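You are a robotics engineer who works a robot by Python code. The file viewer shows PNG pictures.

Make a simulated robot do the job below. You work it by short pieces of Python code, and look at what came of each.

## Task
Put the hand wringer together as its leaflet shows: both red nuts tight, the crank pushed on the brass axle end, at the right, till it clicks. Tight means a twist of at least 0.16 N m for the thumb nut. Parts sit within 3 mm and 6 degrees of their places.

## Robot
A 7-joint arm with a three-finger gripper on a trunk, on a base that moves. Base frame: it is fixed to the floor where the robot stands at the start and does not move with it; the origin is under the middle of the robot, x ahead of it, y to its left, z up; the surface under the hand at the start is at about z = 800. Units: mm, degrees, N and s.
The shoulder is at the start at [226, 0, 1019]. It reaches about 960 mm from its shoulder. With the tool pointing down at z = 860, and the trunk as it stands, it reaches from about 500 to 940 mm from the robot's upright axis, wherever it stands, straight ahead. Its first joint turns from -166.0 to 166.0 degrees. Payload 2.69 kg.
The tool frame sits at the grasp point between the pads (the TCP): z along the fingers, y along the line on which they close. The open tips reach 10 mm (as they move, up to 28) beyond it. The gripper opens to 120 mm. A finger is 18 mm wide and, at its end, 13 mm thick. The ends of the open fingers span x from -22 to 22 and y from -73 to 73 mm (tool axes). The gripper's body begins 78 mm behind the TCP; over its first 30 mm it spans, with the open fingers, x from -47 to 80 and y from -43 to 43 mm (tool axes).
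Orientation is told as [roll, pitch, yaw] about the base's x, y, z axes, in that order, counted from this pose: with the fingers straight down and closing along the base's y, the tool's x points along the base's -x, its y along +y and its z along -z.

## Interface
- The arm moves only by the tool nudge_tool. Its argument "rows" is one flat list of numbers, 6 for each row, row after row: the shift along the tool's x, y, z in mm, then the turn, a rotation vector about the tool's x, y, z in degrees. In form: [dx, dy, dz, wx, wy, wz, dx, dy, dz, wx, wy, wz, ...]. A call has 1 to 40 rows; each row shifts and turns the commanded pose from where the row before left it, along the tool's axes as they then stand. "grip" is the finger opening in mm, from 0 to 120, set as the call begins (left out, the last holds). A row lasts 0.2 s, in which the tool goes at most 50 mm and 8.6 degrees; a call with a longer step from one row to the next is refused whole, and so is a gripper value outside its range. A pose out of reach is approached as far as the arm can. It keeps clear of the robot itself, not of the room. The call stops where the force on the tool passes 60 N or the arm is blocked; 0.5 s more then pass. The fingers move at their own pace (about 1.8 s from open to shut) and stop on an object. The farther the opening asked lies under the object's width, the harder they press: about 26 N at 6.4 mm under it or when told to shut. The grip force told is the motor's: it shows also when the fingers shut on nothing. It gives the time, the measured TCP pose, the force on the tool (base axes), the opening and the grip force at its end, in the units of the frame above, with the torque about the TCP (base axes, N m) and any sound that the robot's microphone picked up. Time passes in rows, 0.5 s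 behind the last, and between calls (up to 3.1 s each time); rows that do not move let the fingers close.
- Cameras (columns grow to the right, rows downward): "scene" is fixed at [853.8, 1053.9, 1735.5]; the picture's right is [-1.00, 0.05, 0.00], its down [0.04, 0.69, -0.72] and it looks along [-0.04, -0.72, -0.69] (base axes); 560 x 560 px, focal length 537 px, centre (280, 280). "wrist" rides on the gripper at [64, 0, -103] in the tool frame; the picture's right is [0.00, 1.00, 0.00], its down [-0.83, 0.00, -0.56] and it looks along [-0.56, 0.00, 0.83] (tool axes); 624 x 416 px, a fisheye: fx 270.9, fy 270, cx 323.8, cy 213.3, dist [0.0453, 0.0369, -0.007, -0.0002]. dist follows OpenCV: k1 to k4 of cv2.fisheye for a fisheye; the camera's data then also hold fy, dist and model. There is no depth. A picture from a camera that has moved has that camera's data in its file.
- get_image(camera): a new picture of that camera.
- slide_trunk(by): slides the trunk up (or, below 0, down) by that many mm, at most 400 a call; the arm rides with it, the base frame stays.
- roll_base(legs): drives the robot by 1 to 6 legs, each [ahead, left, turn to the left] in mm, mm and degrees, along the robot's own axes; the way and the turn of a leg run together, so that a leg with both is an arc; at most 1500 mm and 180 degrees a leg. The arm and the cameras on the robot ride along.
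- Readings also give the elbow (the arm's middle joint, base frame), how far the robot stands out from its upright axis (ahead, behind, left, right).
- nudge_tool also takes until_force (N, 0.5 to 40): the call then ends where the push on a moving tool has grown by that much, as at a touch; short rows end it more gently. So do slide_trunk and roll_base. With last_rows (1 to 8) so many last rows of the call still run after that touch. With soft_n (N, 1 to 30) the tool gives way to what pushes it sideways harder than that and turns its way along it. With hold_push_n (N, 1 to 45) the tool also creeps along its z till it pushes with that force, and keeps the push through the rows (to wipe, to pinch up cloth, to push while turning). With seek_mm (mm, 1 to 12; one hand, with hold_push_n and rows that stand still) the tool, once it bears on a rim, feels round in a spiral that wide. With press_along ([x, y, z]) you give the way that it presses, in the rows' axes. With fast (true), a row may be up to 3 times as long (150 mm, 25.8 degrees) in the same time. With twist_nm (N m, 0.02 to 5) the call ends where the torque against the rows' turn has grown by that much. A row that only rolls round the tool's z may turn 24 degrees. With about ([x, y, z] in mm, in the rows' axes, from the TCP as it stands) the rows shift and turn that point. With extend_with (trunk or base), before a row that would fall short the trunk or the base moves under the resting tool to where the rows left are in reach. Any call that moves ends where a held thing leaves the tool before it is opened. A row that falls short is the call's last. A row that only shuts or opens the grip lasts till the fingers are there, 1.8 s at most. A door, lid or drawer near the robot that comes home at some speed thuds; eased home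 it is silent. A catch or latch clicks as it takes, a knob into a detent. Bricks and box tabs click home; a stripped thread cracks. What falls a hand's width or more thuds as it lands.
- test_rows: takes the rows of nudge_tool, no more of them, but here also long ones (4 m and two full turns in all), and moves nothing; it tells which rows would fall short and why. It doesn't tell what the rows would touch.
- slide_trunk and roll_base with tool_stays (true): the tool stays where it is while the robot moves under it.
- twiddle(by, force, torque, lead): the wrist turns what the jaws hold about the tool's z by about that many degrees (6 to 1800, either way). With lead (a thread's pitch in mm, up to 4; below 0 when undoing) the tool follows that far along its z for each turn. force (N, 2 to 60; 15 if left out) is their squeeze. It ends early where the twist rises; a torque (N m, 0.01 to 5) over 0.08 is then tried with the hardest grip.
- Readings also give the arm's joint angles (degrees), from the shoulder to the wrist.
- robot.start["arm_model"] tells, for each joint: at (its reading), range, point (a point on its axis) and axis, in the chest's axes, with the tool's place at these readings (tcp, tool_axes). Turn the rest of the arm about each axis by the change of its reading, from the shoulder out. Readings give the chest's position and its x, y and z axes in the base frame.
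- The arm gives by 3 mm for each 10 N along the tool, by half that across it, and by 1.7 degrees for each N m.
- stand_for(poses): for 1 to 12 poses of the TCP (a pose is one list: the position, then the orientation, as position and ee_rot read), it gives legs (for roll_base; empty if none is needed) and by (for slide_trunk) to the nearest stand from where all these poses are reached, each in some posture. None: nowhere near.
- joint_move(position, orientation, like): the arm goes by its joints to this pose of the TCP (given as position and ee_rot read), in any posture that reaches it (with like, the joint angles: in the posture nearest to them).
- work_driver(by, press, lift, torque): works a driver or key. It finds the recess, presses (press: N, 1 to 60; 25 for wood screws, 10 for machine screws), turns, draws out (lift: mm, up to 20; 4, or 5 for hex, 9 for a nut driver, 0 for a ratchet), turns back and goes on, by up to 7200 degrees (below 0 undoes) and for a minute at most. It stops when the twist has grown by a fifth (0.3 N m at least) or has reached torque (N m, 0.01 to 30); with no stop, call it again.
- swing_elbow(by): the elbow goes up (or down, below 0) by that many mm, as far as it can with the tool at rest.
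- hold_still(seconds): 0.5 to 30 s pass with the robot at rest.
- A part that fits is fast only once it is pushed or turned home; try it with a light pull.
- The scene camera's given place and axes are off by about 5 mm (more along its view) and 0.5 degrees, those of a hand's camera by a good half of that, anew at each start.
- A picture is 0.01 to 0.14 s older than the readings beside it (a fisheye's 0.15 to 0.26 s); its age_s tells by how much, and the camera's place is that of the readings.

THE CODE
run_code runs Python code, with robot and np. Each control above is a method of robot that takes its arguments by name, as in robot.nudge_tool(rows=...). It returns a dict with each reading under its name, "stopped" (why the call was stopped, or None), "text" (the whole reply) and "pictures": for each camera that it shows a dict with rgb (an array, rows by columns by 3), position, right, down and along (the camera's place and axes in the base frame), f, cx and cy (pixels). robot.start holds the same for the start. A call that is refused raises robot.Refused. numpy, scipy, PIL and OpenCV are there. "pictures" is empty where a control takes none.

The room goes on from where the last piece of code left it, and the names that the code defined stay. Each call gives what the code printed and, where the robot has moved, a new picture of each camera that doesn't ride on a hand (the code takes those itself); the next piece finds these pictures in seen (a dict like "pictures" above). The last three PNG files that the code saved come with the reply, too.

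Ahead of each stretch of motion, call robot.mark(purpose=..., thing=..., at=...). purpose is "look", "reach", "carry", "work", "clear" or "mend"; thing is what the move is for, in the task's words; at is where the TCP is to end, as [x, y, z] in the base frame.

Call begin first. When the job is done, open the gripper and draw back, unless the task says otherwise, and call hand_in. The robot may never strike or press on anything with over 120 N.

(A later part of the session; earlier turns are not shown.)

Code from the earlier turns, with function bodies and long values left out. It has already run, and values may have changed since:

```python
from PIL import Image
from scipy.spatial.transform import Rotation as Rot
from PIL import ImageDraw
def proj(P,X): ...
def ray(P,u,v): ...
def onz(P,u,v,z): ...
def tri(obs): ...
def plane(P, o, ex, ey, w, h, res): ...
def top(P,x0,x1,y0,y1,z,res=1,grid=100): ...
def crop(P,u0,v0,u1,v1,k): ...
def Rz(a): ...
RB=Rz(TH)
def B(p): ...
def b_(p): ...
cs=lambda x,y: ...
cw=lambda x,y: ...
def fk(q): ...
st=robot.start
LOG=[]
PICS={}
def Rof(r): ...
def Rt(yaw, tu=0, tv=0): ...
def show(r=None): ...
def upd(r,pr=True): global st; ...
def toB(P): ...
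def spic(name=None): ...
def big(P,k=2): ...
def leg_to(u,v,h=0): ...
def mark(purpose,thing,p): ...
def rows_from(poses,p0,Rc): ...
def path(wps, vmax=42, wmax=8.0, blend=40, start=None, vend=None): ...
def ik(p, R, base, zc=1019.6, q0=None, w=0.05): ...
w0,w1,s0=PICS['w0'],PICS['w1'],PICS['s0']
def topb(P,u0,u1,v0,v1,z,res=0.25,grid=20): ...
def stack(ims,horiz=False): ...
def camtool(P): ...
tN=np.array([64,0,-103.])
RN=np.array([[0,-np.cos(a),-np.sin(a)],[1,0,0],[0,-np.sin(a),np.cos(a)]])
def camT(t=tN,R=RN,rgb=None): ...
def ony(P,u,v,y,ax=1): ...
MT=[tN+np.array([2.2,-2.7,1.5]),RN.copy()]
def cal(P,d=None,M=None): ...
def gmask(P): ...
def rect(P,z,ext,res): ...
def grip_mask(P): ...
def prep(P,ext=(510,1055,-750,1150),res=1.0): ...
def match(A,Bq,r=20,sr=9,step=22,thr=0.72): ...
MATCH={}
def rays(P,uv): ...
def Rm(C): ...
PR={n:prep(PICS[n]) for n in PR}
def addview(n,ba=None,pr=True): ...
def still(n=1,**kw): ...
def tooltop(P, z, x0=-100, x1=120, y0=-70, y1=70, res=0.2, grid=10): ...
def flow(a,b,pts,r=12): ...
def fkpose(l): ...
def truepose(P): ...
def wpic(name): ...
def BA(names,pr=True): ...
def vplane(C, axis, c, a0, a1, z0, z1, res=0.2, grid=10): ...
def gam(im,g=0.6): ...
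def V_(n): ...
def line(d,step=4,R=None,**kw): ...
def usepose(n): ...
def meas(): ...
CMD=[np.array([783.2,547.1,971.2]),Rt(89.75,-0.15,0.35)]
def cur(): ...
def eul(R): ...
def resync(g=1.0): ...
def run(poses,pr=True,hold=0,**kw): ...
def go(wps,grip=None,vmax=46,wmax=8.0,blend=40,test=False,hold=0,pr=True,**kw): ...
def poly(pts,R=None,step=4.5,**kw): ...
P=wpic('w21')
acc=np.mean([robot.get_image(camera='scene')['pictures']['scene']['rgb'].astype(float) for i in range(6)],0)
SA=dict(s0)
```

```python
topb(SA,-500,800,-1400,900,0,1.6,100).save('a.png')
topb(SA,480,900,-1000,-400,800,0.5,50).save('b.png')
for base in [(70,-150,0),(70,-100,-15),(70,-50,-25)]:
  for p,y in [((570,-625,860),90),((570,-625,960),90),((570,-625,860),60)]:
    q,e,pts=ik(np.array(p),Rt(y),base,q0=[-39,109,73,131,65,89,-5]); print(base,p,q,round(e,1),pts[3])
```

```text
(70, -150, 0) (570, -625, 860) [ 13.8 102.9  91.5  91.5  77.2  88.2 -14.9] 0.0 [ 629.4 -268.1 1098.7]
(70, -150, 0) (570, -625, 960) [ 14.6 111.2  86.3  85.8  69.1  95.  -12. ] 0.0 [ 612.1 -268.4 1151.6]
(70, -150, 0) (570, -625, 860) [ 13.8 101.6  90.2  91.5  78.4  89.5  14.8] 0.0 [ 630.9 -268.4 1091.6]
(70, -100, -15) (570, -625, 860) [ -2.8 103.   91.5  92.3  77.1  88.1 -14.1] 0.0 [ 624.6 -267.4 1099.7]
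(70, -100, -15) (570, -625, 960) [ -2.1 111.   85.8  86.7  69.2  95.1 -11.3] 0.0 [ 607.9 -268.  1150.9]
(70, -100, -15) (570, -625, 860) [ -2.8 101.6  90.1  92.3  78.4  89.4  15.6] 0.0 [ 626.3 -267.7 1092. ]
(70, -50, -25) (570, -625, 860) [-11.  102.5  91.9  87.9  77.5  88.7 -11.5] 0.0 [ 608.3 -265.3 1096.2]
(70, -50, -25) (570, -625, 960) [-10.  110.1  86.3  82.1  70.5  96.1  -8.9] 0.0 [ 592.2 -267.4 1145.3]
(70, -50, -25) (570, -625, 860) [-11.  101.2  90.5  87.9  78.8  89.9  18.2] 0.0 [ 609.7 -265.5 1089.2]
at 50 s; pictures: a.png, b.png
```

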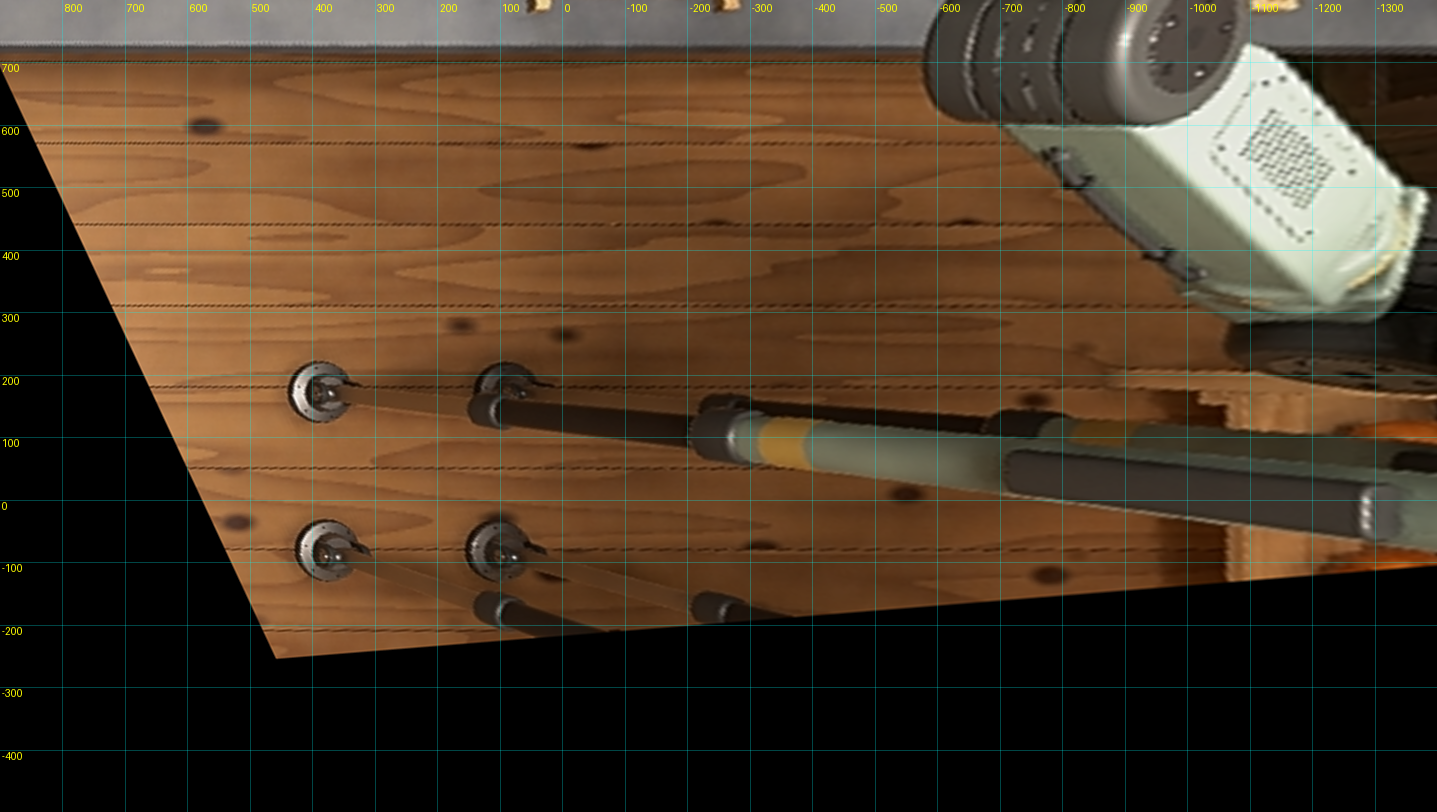

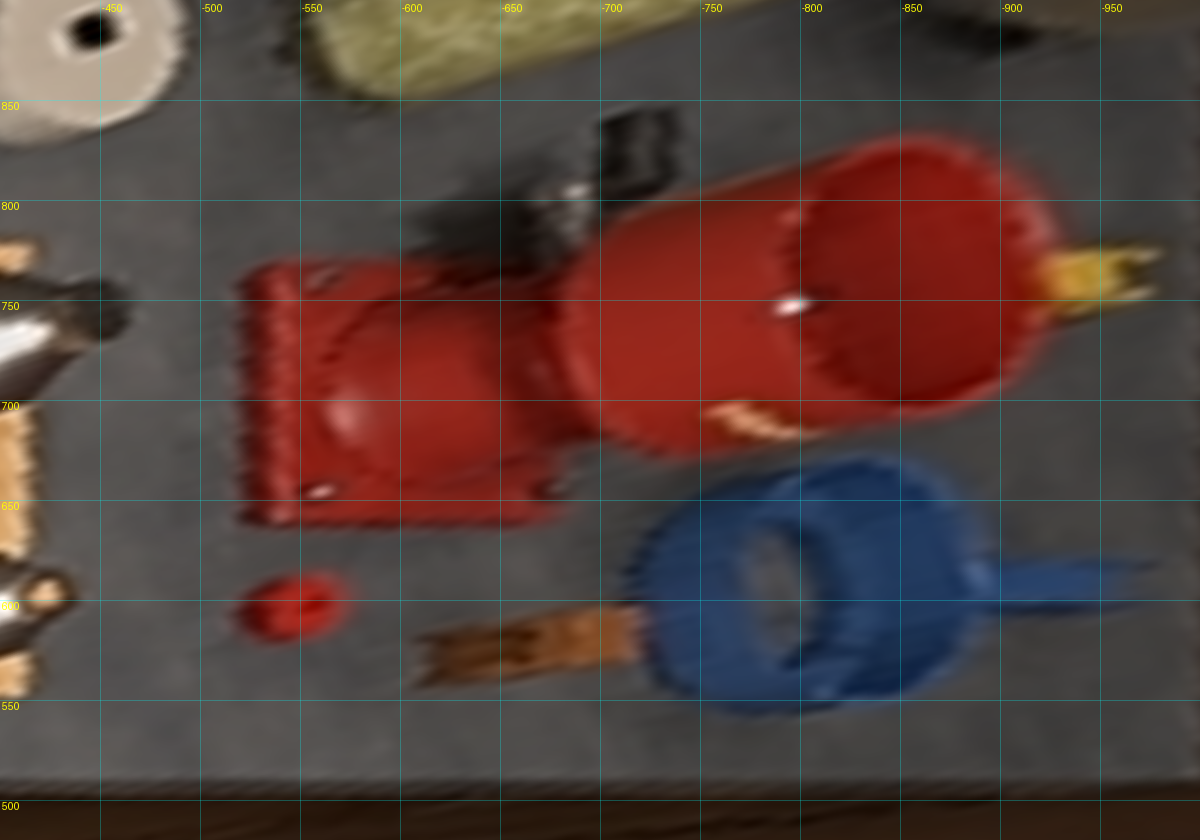

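```python
mark('clear','red roller',[750,440,1075])
still(1,grip=58)
go([([782,545,1040],None),([750,440,1080],Rt(80))],vmax=44,blend=35)
P=wpic('w22'); big(P).save('a.png'); addview('w22',list(PR)+['w22'])
gam(topb(V_('w22'),740,830,380,720,972,0.2,10),0.7).save('b.png')
```

```text
t 51.2 tcp [781.9 548.3 957.6] yaw,tu,tv [89.8 -0.1 -0.1] F [-0.5  0.2  0.1] T [0.01, 0.0, 0.01] gap 58.0 0.1 stop None
   q [-72.2, 104.4, 81.6, 77.6, 77.4, 100.9, 82.1] elbow [ 431.7  562.8 1115.3] base [ 61.3 243.4] -0.5 trunk [-598.0, 15.0]
    ['mean force: [-0.27, 0.1, -0.26]', "joints allow a turn about the tool's z of: [90.0, -230.0]"]
t 53.0 tcp [ 751.1  440.  1078.3] yaw,tu,tv [80.   0.5 -0.2] F [ 0.  -0.2 -0.2] T [-0.0, 0.01, 0.04] gap 58.0 0.0 stop None
   q [-70.4, 114.2, 71.1, 84.3, 66.8, 109.5, 77.7] elbow [ 430.3  538.4 1179. ] base [ 61.3 243.5] -0.5 trunk [-598.0, 15.0]
    ["joints allow a turn about the tool's z of: [90.0, -40.0]"]
    off cmd [ 0.7  0.4 -2.2] [0.44, -0.21, -0.08]
matches 208
mount [1.02, -3.67, 1.68, -0.01, 0.05, -0.41] sd [0.44, 0.23, 1.48, 0.05, 0.06, 0.06, 1.51] z 797.6 scene [-3.65, 1.12, -3.58, 0.4, -0.13, 0.12] fing [-1.4 -0.5  0.4 -0.2] cost 310 3359
   w12 [0.29, -0.02, 0.41, 0.13, -0.07, -0.11] [652.   67.4 935.1] [90.17, 0.06, 0.52]
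   w14 [-0.57, 0.3, 0.18, 0.02, 0.09, 0.13] [ 782.4  554.2 1005.9] [89.8, -0.02, -0.32]
   w18 [-0.26, 0.11, 0.64, 0.05, 0.04, -0.0] [569.8  69.6 924.6] [89.94, 0.33, -0.23]
   w22 [-0.28, -0.22, 0.04, -0.06, -0.01, 0.03] [ 751.1  440.2 1077.6] [80.06, 0.36, -0.22]
at 53 s; pictures: scene, a.png, b.png
```

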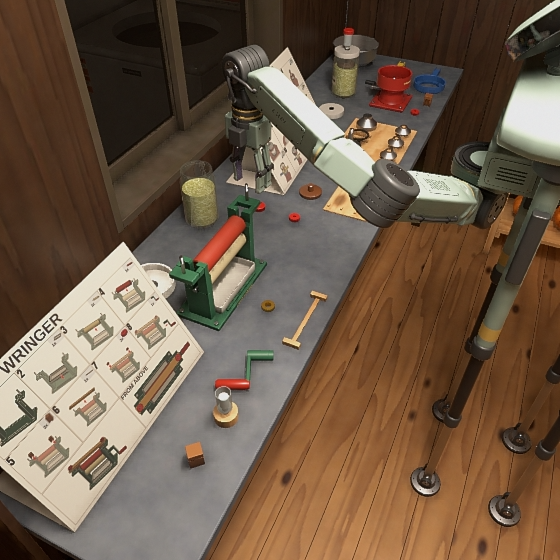

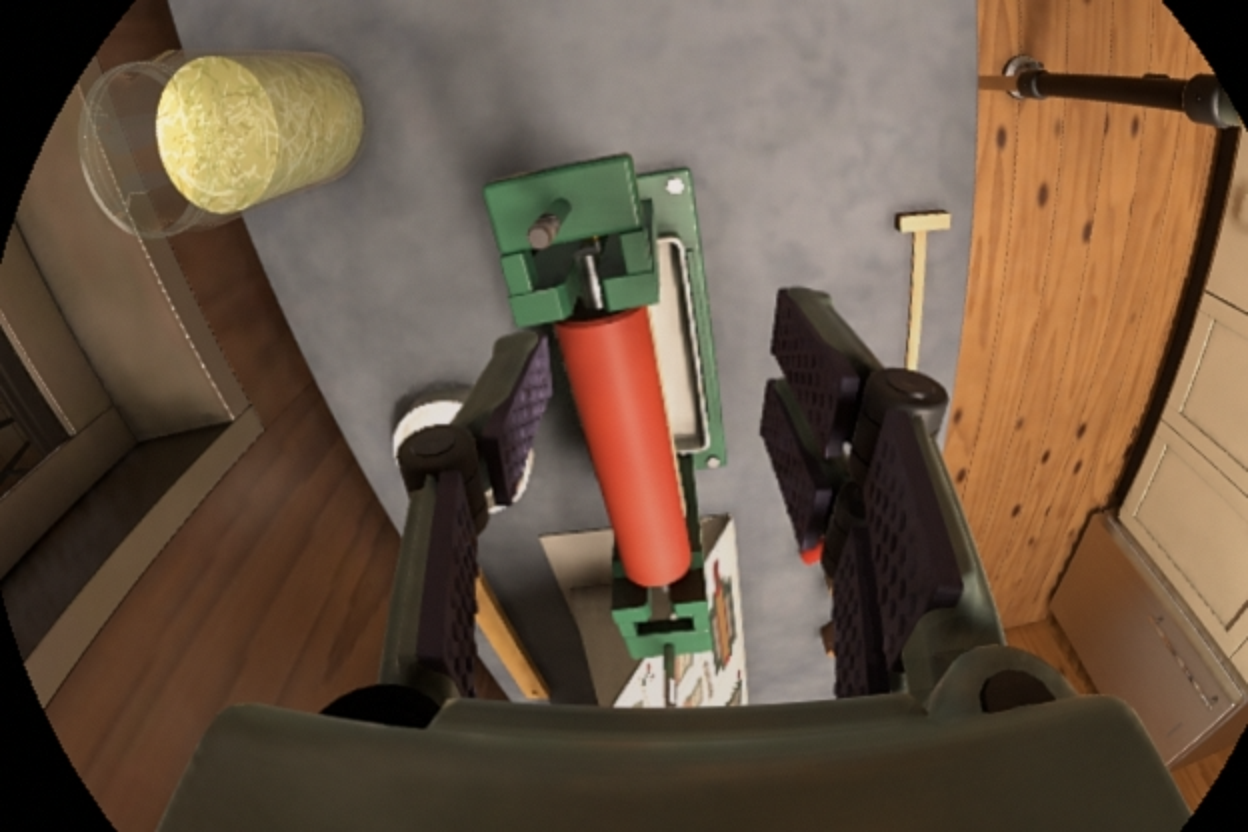

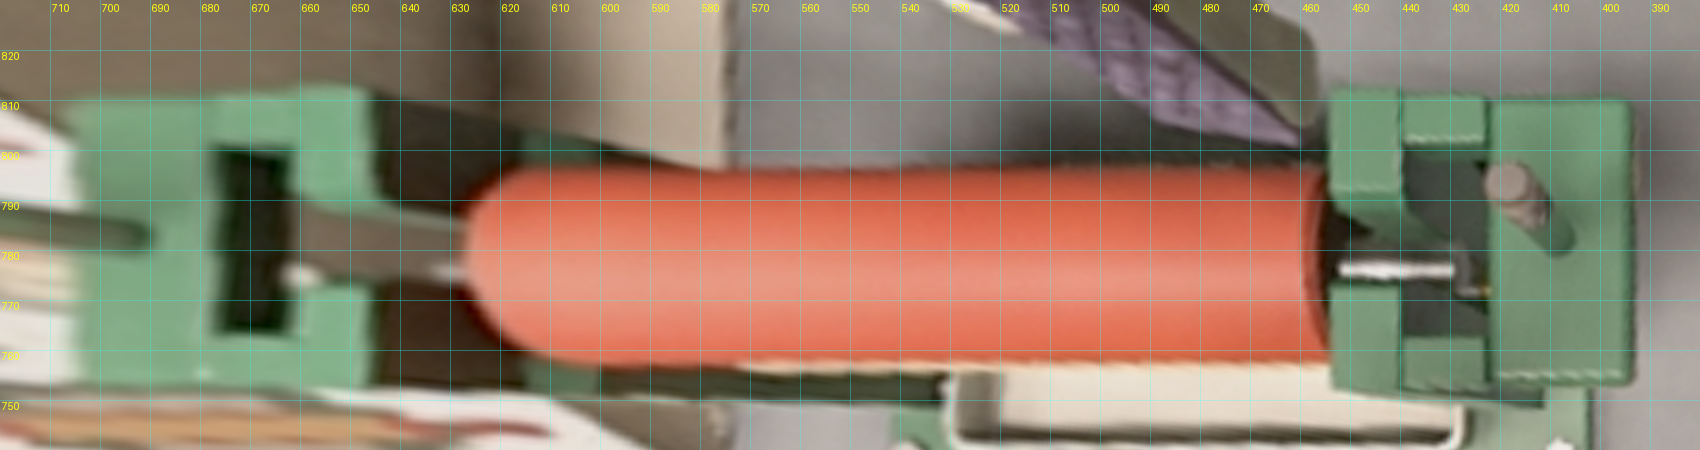

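```python
def roll(u,v,h=0,**kw):
    x0=np.array(st['robot x, y, heading']); 
    r=upd(robot.roll_base(legs=[leg_to(u,v,h)],**kw)); x1=np.array(r['robot x, y, heading'])
    if not kw.get('tool_stays'):
        Rr=Rz(x1[2]-x0[2]); CMD[0]=Rr@(CMD[0]-b_([x0[0],x0[1],0]))+b_([x1[0],x1[1],0]); CMD[1]=Rr@CMD[1]
    print('    off cmd',meas()[0]-CMD[0]); resync(0.4)
    return r
mark('reach','far bearing block',[570,-625,850])
go([([620,250,1050],Rt(50)),([575,-75,985],Rt(0))],grip=46,vmax=48,blend=80)
roll(61,-300,-0.5)
P=wpic('w23'); big(P).save('a.png')
```

```text
t 56.1 tcp [575.9 -73.7 985.9] yaw,tu,tv [ 0.2  0.2 -0.2] F [-0.4 -0.2  0.4] T [0.0, -0.01, -0.01] gap 46.0 0.2 stop None
   q [-12.3, 111.8, 74.3, 109.1, 64.2, 96.8, 78.0] elbow [ 615.7  278.7 1162.7] base [ 61.3 243.4] -0.5 trunk [-598.0, 15.0]
    ["joints allow a turn about the tool's z of: [100.0, -250.0]"]
    off cmd [0.1 0.9 0.6] [0.16, -0.14, 0.17]
t 60.9 tcp [ 573.7 -613.3  986.1] yaw,tu,tv [ 0.2 -0.1 -0.2] F [ 0.1 -0.2 -0.1] T [0.02, 0.01, -0.01] gap 46.0 0.1 stop None
   q [-12.5, 111.8, 74.2, 109.2, 64.2, 96.7, 77.9] elbow [ 615.3 -254.8 1165. ] base [  64.1 -291.2] -0.5 trunk [-598.0, 15.0]
    off cmd [-3.6 -3.8  0.7]
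at 61 s; pictures: scene, a.png
```

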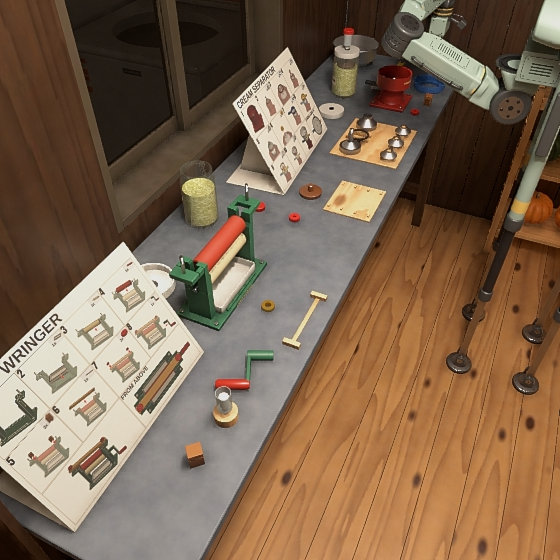

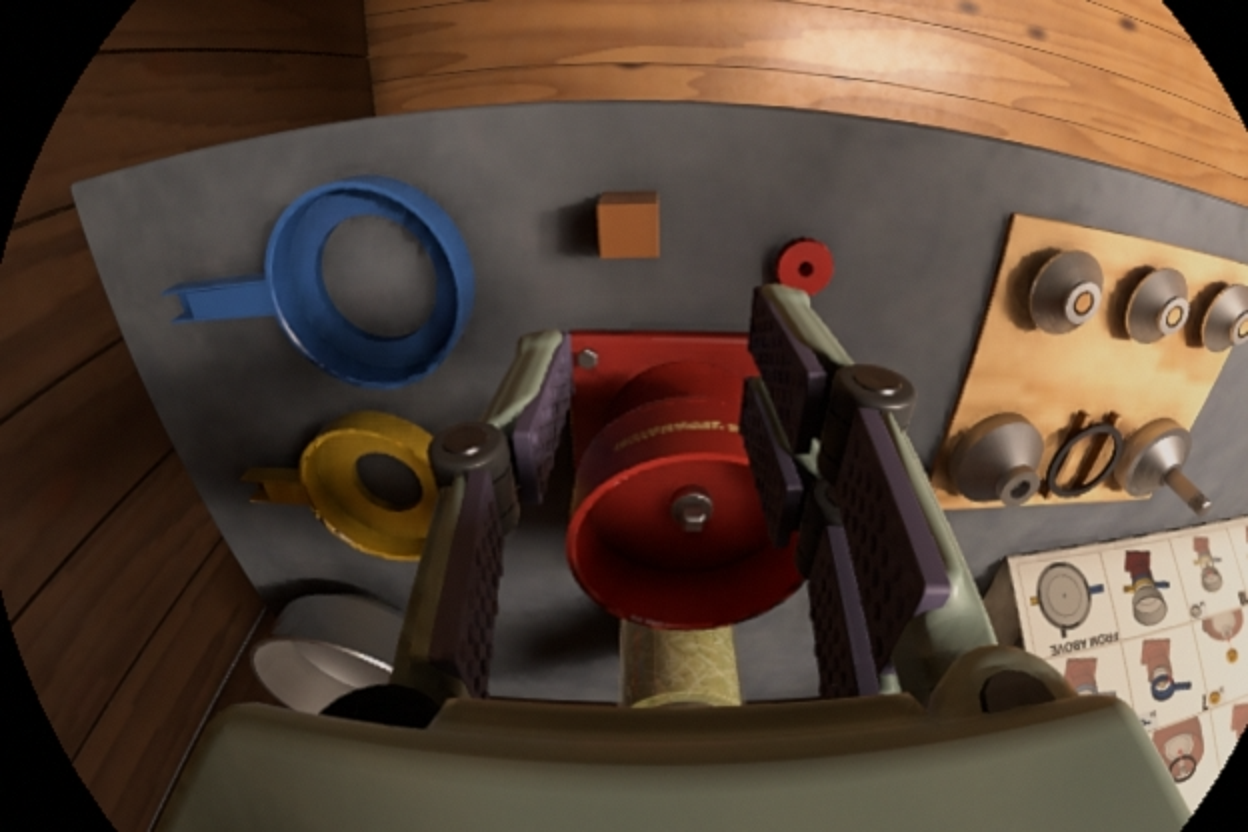

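```python
P=PICS['w23']; Rc=Rot.from_matrix(Rm(P)).as_matrix(); R2=Rc@RN.T
print(P['fk'][0],P['tcp'],P['position']-R2@tN, b_(st['chest position']),st['chest axes'], b_(LOG[-2]['chest position']))
addview('w23'); print({k:(len(m),np.median(m[:,6:],0)) for k,m in MATCH.items() if k[1]=='w23' and len(m)})
stack([gam(topb(V_('w23'),540,620,-670,-500,z,0.15,10),0.7) for z in (797.6,835)]).save('a.png')
```

```text
[ 574.7 -613.   985.6] [ 573.7 -613.3  986.1] [ 575.4 -613.8  986.5] [ 185.5 -292.8 1021.1] [[0.8789, -0.4771, -0.0002], [0.4771, 0.8789, 0.0001], [0.0001, -0.0002, 1.0]] [ 185.5  246.2 1021.1]
matches 0
{}
at 61 s; pictures: a.png
```

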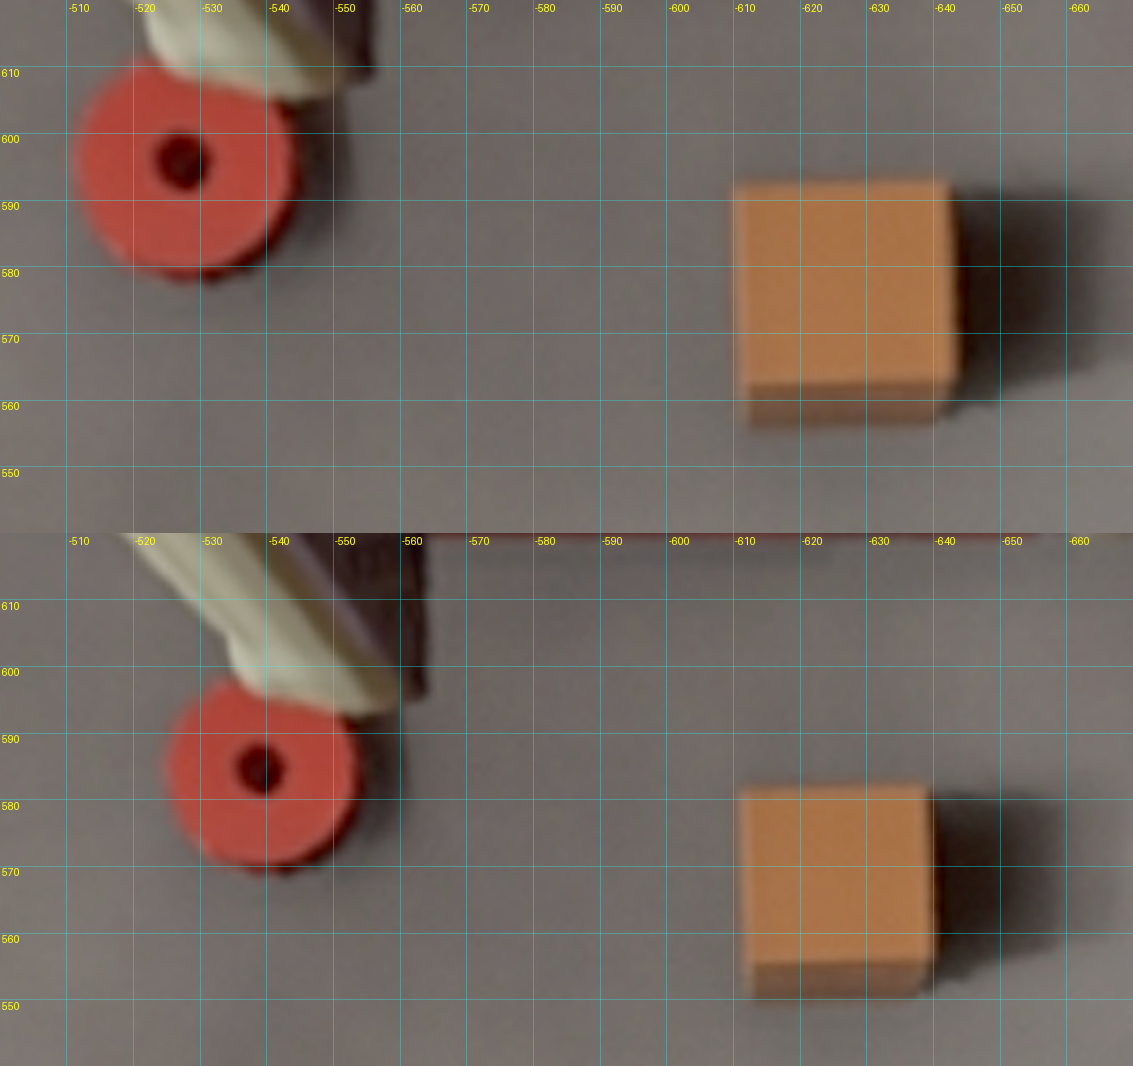

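```python
def chest(l):
    R=Rot.from_matrix(np.array(l['chest axes']).T).as_matrix(); return b_(l['chest position']),RB.T@R
def fkpose(l):
    t,R,_,_=fk(l['joint angles']); c,Rc=chest(l); return Rc@t+c,Rc@R
def roll(u,v,h=0,**kw):
    c0,Ra=chest(st); r=upd(robot.roll_base(legs=[leg_to(u,v,h)],**kw)); c1,Rb=chest(r)
    if not kw.get('tool_stays'):
        Rr=Rz(np.degrees(np.arctan2((Rb@Ra.T)[1,0],(Rb@Ra.T)[0,0]))); CMD[0]=Rr@(CMD[0]-c0)+c1; CMD[1]=Rr@CMD[1]
    print('    off cmd',meas()[0]-CMD[0]); resync(0.4)
    return r
CMD[0]=np.array([574.8,-613.6,985.8])
go([([568.8,-625.5,890],Rt(1.5)),([568.8,-625.5,853.5],Rt(1.5))],vmax=36)
P=wpic('w24'); big(P).save('a.png'); print(meas()[0])
stack([gam(topb(V_(n),540,620,-670,-500,834.5,0.15,10),0.7) for n in ('w23','w24')]).save('b.png')
```

```text
t 62.6 tcp [ 567.3 -623.4  854.1] yaw,tu,tv [ 1.4  0.2 -0.1] F [0.4 0.7 0.3] T [0.0, 0.0, 0.01] gap 46.0 0.1 stop None
   q [-9.9, 103.7, 88.0, 116.1, 76.8, 86.0, 72.0] elbow [ 636.2 -271.  1110.6] base [  64.1 -291.4] -0.5 trunk [-598.0, 15.0]
    ["joints allow a turn about the tool's z of: [100.0, -250.0]"]
    off cmd [-1.9  0.8  0.4] [0.21, -0.08, -0.07]
[ 567.4 -624.6  854. ]
at 63 s; pictures: scene, a.png, b.png
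```

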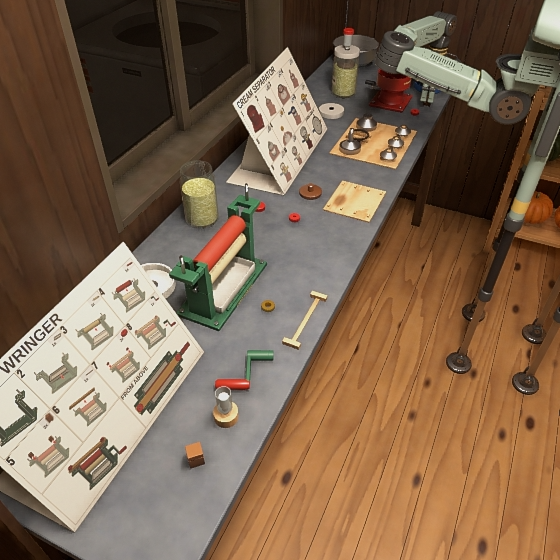

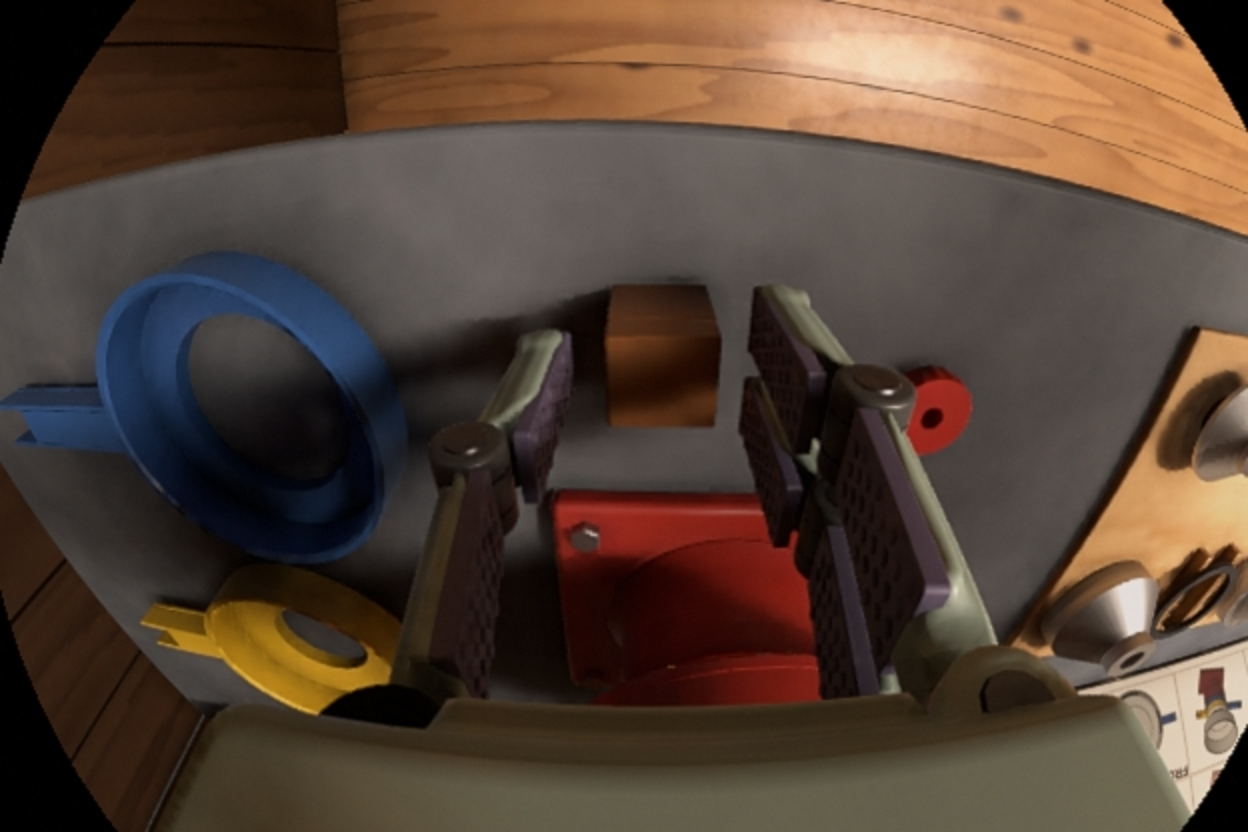

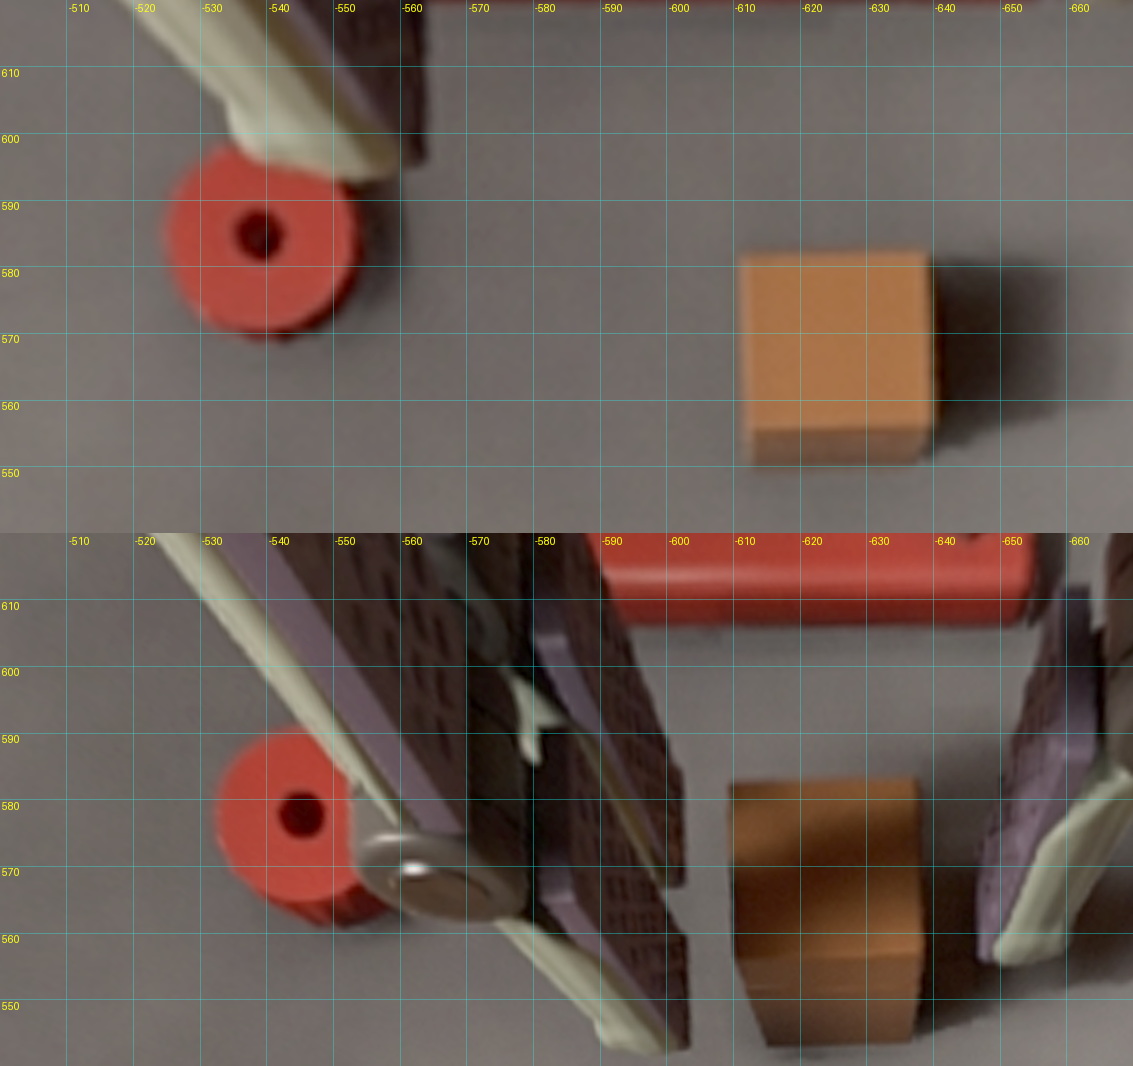

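```python
still(1,grip=18)
P=wpic('w25'); big(P).save('a.png')
def toolv(P,x,y0=-40,y1=40,z0=-10,z1=80,res=0.12,grid=5):
    C=camT(*MT,P['rgb']); im=Image.fromarray(plane(C,[x,y0,z0],[0,1,0],[0,0,1],y1-y0,z1-z0,res)); d=ImageDraw.Draw(im,'RGBA')
    for z in np.arange(np.ceil(z0/grid)*grid,z1,grid):
        d.line([(0,(z-z0)/res),(im.size[0],(z-z0)/res)],fill=(0,255,255,60)); d.text((2,(z-z0)/res),str(int(z)),fill=(255,255,0))
    for y in np.arange(np.ceil(y0/grid)*grid,y1,grid):
        d.line([((y-y0)/res,0),((y-y0)/res,im.size[1])],fill=(0,255,255,150 if y==0 else 60)); d.text(((y-y0)/res+2,2),str(int(y)),fill=(255,255,0))
    return im
gam(stack([tooltop(P,19,-40,40,-40,40,0.12,5),toolv(P,11)],True),0.7).save('b.png')
# bar and wall, from the earlier hand pictures
stack([topb(V_(n),950,1110,700,1100,810,0.3,10) for n in ('w22','w14','w0')]).save('c.png')
```

```text
t 63.5 tcp [ 567.6 -623.8  853.9] yaw,tu,tv [ 1.4  0.2 -0.1] F [ 0.2  0.  -0.7] T [0.0, 0.0, 0.0] gap 28.2 25.2 stop None
   q [-9.9, 103.7, 88.0, 116.1, 76.9, 86.0, 72.1] elbow [ 640.2 -270.9 1107.8] base [  64.1 -291.4] -0.5 trunk [-598.0, 15.0]
    ['mean force: [-0.42, -0.16, 0.08]', "joints allow a turn about the tool's z of: [100.0, -250.0]"]
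at 64 s; pictures: scene, a.png, b.png, c.png
```

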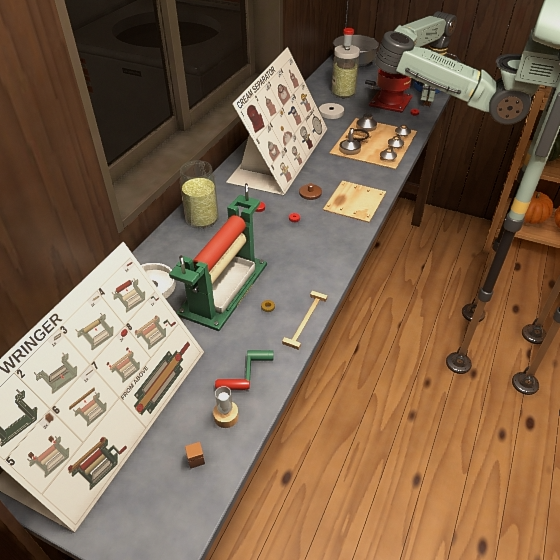

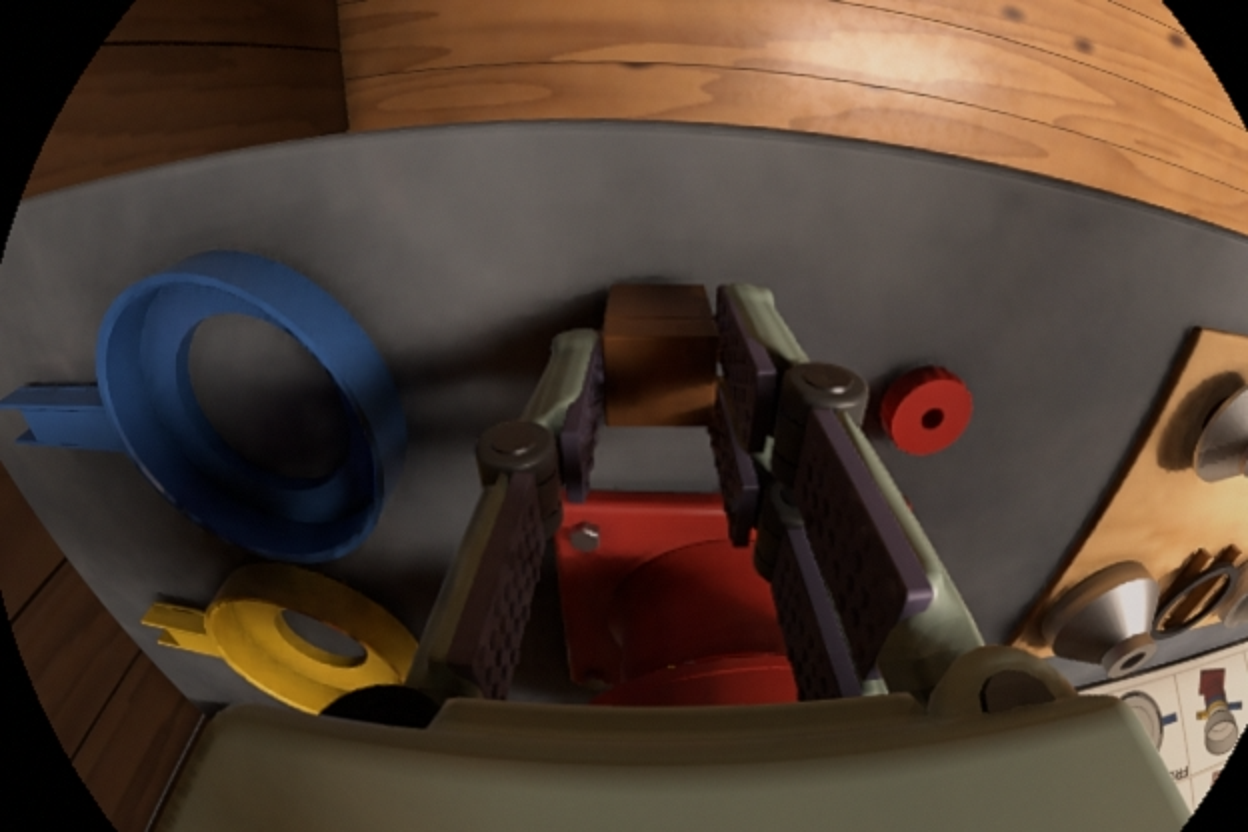

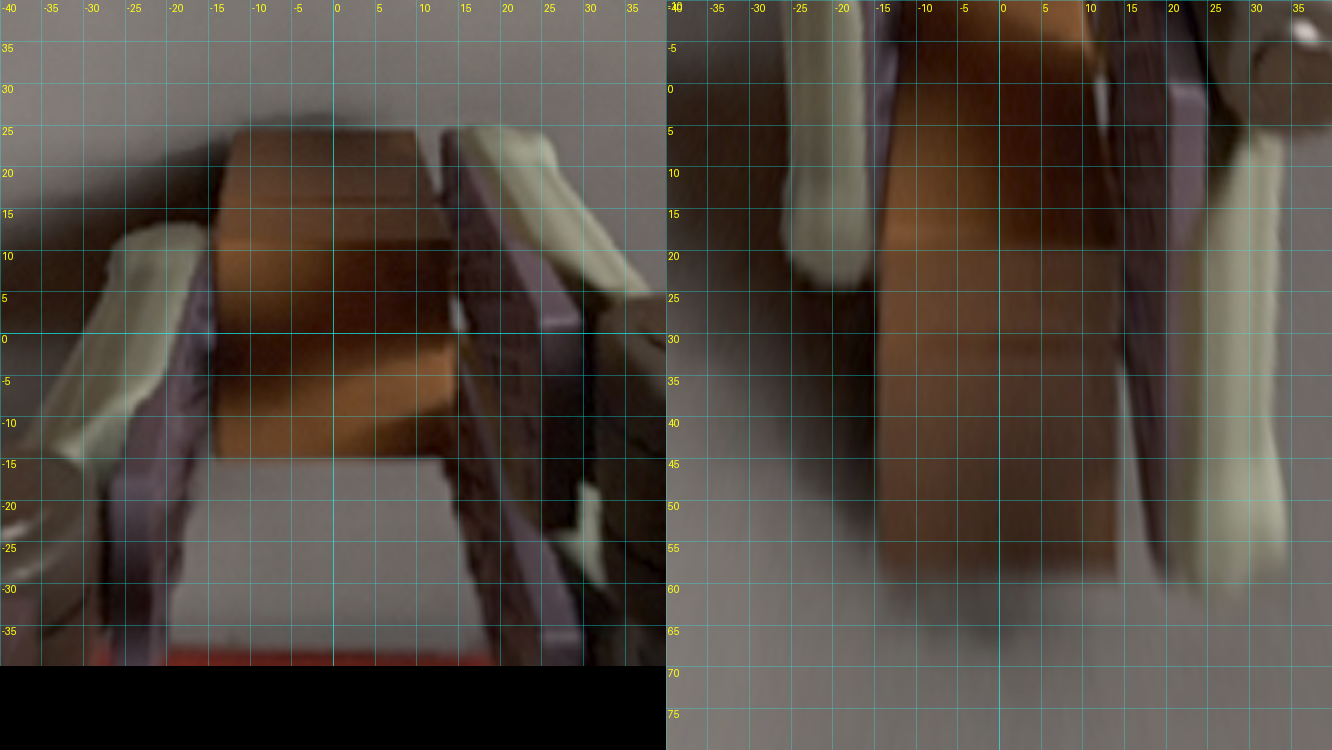

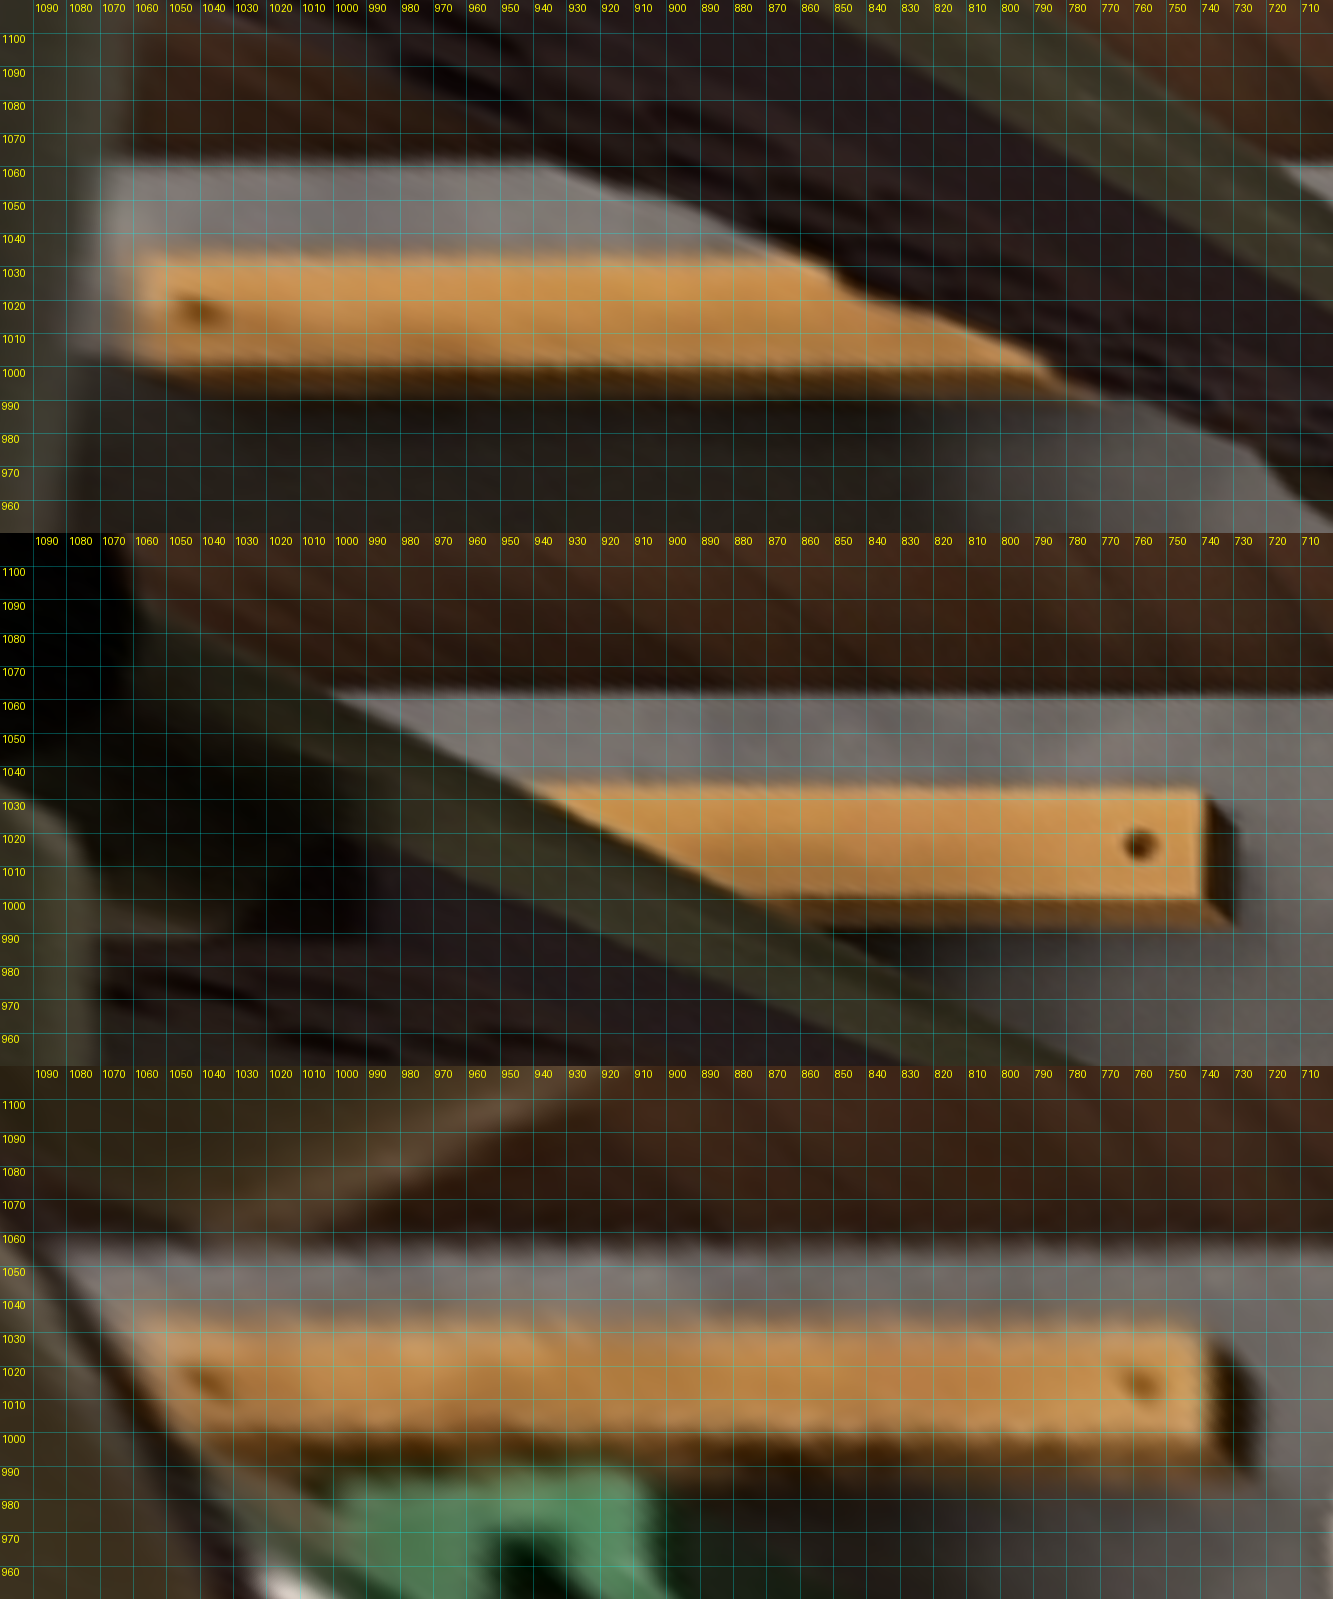

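```python
def T(*obs):
    X,e=tri([(V_(n),u,v) for n,u,v in obs]); print(X,e); return X
T(('w22',262/2,428/2),('w14',127/2,262/2),('w2',180/2,515/2),('s0',358/3,697/3))
T(('w22',232/2,418/2),('w14',116/2,224/2),('w2',155/2,513/2))
print('leaf', onz(s0,222/3,1595/3,797.6),onz(s0,612/3,1055/3,797.6))
BL=onz(s0,222/3,1595/3,798); BR=onz(s0,612/3,1055/3,798); d=ray(s0,370/3,727/3); t=(BR[1]-s0['position'][1])/d[1]; print('TR',s0['position']+t*d)
print('foot',onz(V_('w22'),540/2,537/2,799),onz(V_('w22'),730/2,514/2,799))
ims=[]
for U_ in (1075,1095):
    ims.append(gam(stack([vplane(V_(n),'u',U_,450,900,780,1100,1.0,50) for n in ('w22','w14','w2','s0')],True),0.5))
stack(ims).save('a.png')
```

```text
[1093.1  535.4  860.6] [array([ 0.5, -0.4]), array([ 0.3, -2.4]), array([-0.6,  1.4]), array([-0.4,  0.4])]
[1092.   512.6  876.4] [array([ 4. , -1.7]), array([-10. ,   1.9]), array([ 2.2, -1. ])]
leaf [ 727.7 1159.7  797.6] [726.7 736.2 797.6]
TR [ 877.6  736.4 1058.1]
foot [916.2 743.3 799. ] [725.1 741.7 799. ]
at 64 s; pictures: a.png
```

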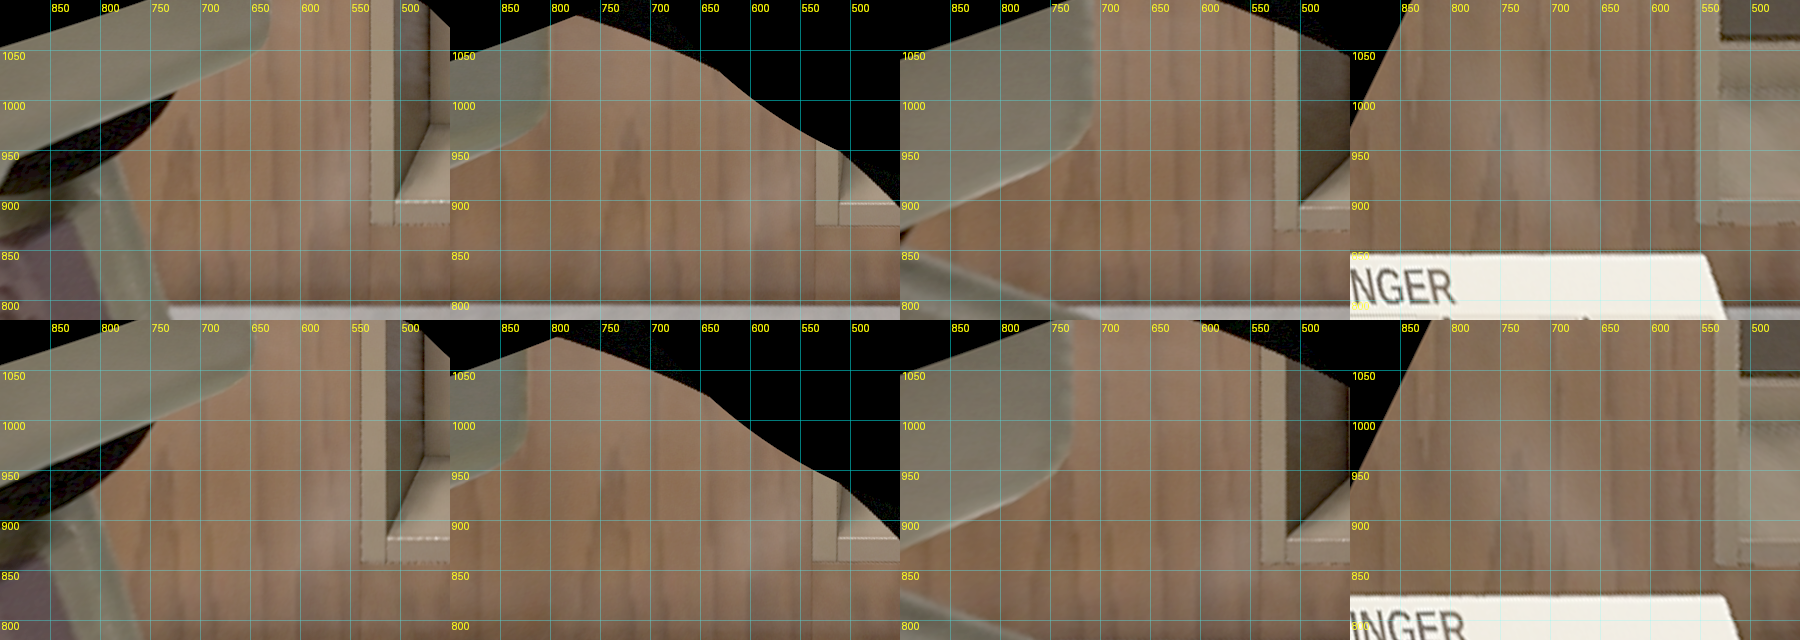

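```python
mark('carry','far bearing block',[782.2,445.4,1005])
go([([570,-622,990],Rt(15)),([670,-455,1080],Rt(90))],vmax=48,blend=60)
roll(110,600,-0.5)
P=wpic('w26'); big(P).save('a.png'); addview('w26',list(PR)+['w26'])
gam(stack([tooltop(P,18.5,-40,40,-40,40,0.12,5),toolv(P,11.3)],True),0.7).save('b.png')
gam(topb(V_('w26'),740,830,380,720,972,0.2,10),0.7).save('c.png')
```

```text
t 66.8 tcp [ 668.5 -454.7 1079.3] yaw,tu,tv [89.8 -0.2  0.1] F [-0.8  0.8 -1.3] T [0.0, -0.01, 0.01] gap 28.2 24.8 stop None
   q [-38.3, 118.8, 66.2, 101.8, 55.7, 104.3, 15.4] elbow [ 551.  -127.4 1206.1] base [  64.1 -291.4] -0.5 trunk [-598.0, 15.0]
    ["joints allow a turn about the tool's z of: [160.0, -190.0]"]
    off cmd [-1.9 -0.  -0.5] [-0.13, 0.12, -0.18]
t 74.0 tcp [ 717.6  415.3 1079.4] yaw,tu,tv [89.7  0.   0.1] F [-0.5 -0.1 -0.9] T [-0.0, -0.01, 0.0] gap 28.2 25.4 stop None
   q [-38.3, 118.9, 66.3, 101.7, 55.7, 104.2, 15.1] elbow [ 602.6  739.7 1205.1] base [106.4 582.1] -1.4 trunk [-598.0, 15.0]
    off cmd [-1.  -0.4  0.2]
matches 327
mount [1.02, -3.55, 1.69, 0.03, 0.05, -0.39] sd [0.43, 0.22, 1.48, 0.05, 0.05, 0.06, 1.5] z 797.6 scene [-3.72, 0.76, -3.68, 0.4, -0.14, 0.13] fing [-1.4 -0.5  0.4 -0.2] cost 396 4025
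   w18 [-0.19, 0.14, 0.64, 0.02, 0.05, 0.0] [569.9  69.6 924.6] [89.94, 0.3, -0.22]
   w22 [-0.22, -0.17, -0.04, -0.07, -0.0, 0.02] [ 751.2  440.2 1077.6] [80.05, 0.35, -0.22]
   w23 [0.0, 0.0, -0.0, 0.0, 0.0, 0.0] [ 574.6 -613.4  986.1] [0.34, -0.01, -0.15]
   w26 [-0.44, 0.16, 0.61, 0.04, -0.07, 0.02] [ 717.3  415.1 1080.2] [89.84, -0.01, 0.01]
at 74 s; pictures: scene, a.png, b.png, c.png
```

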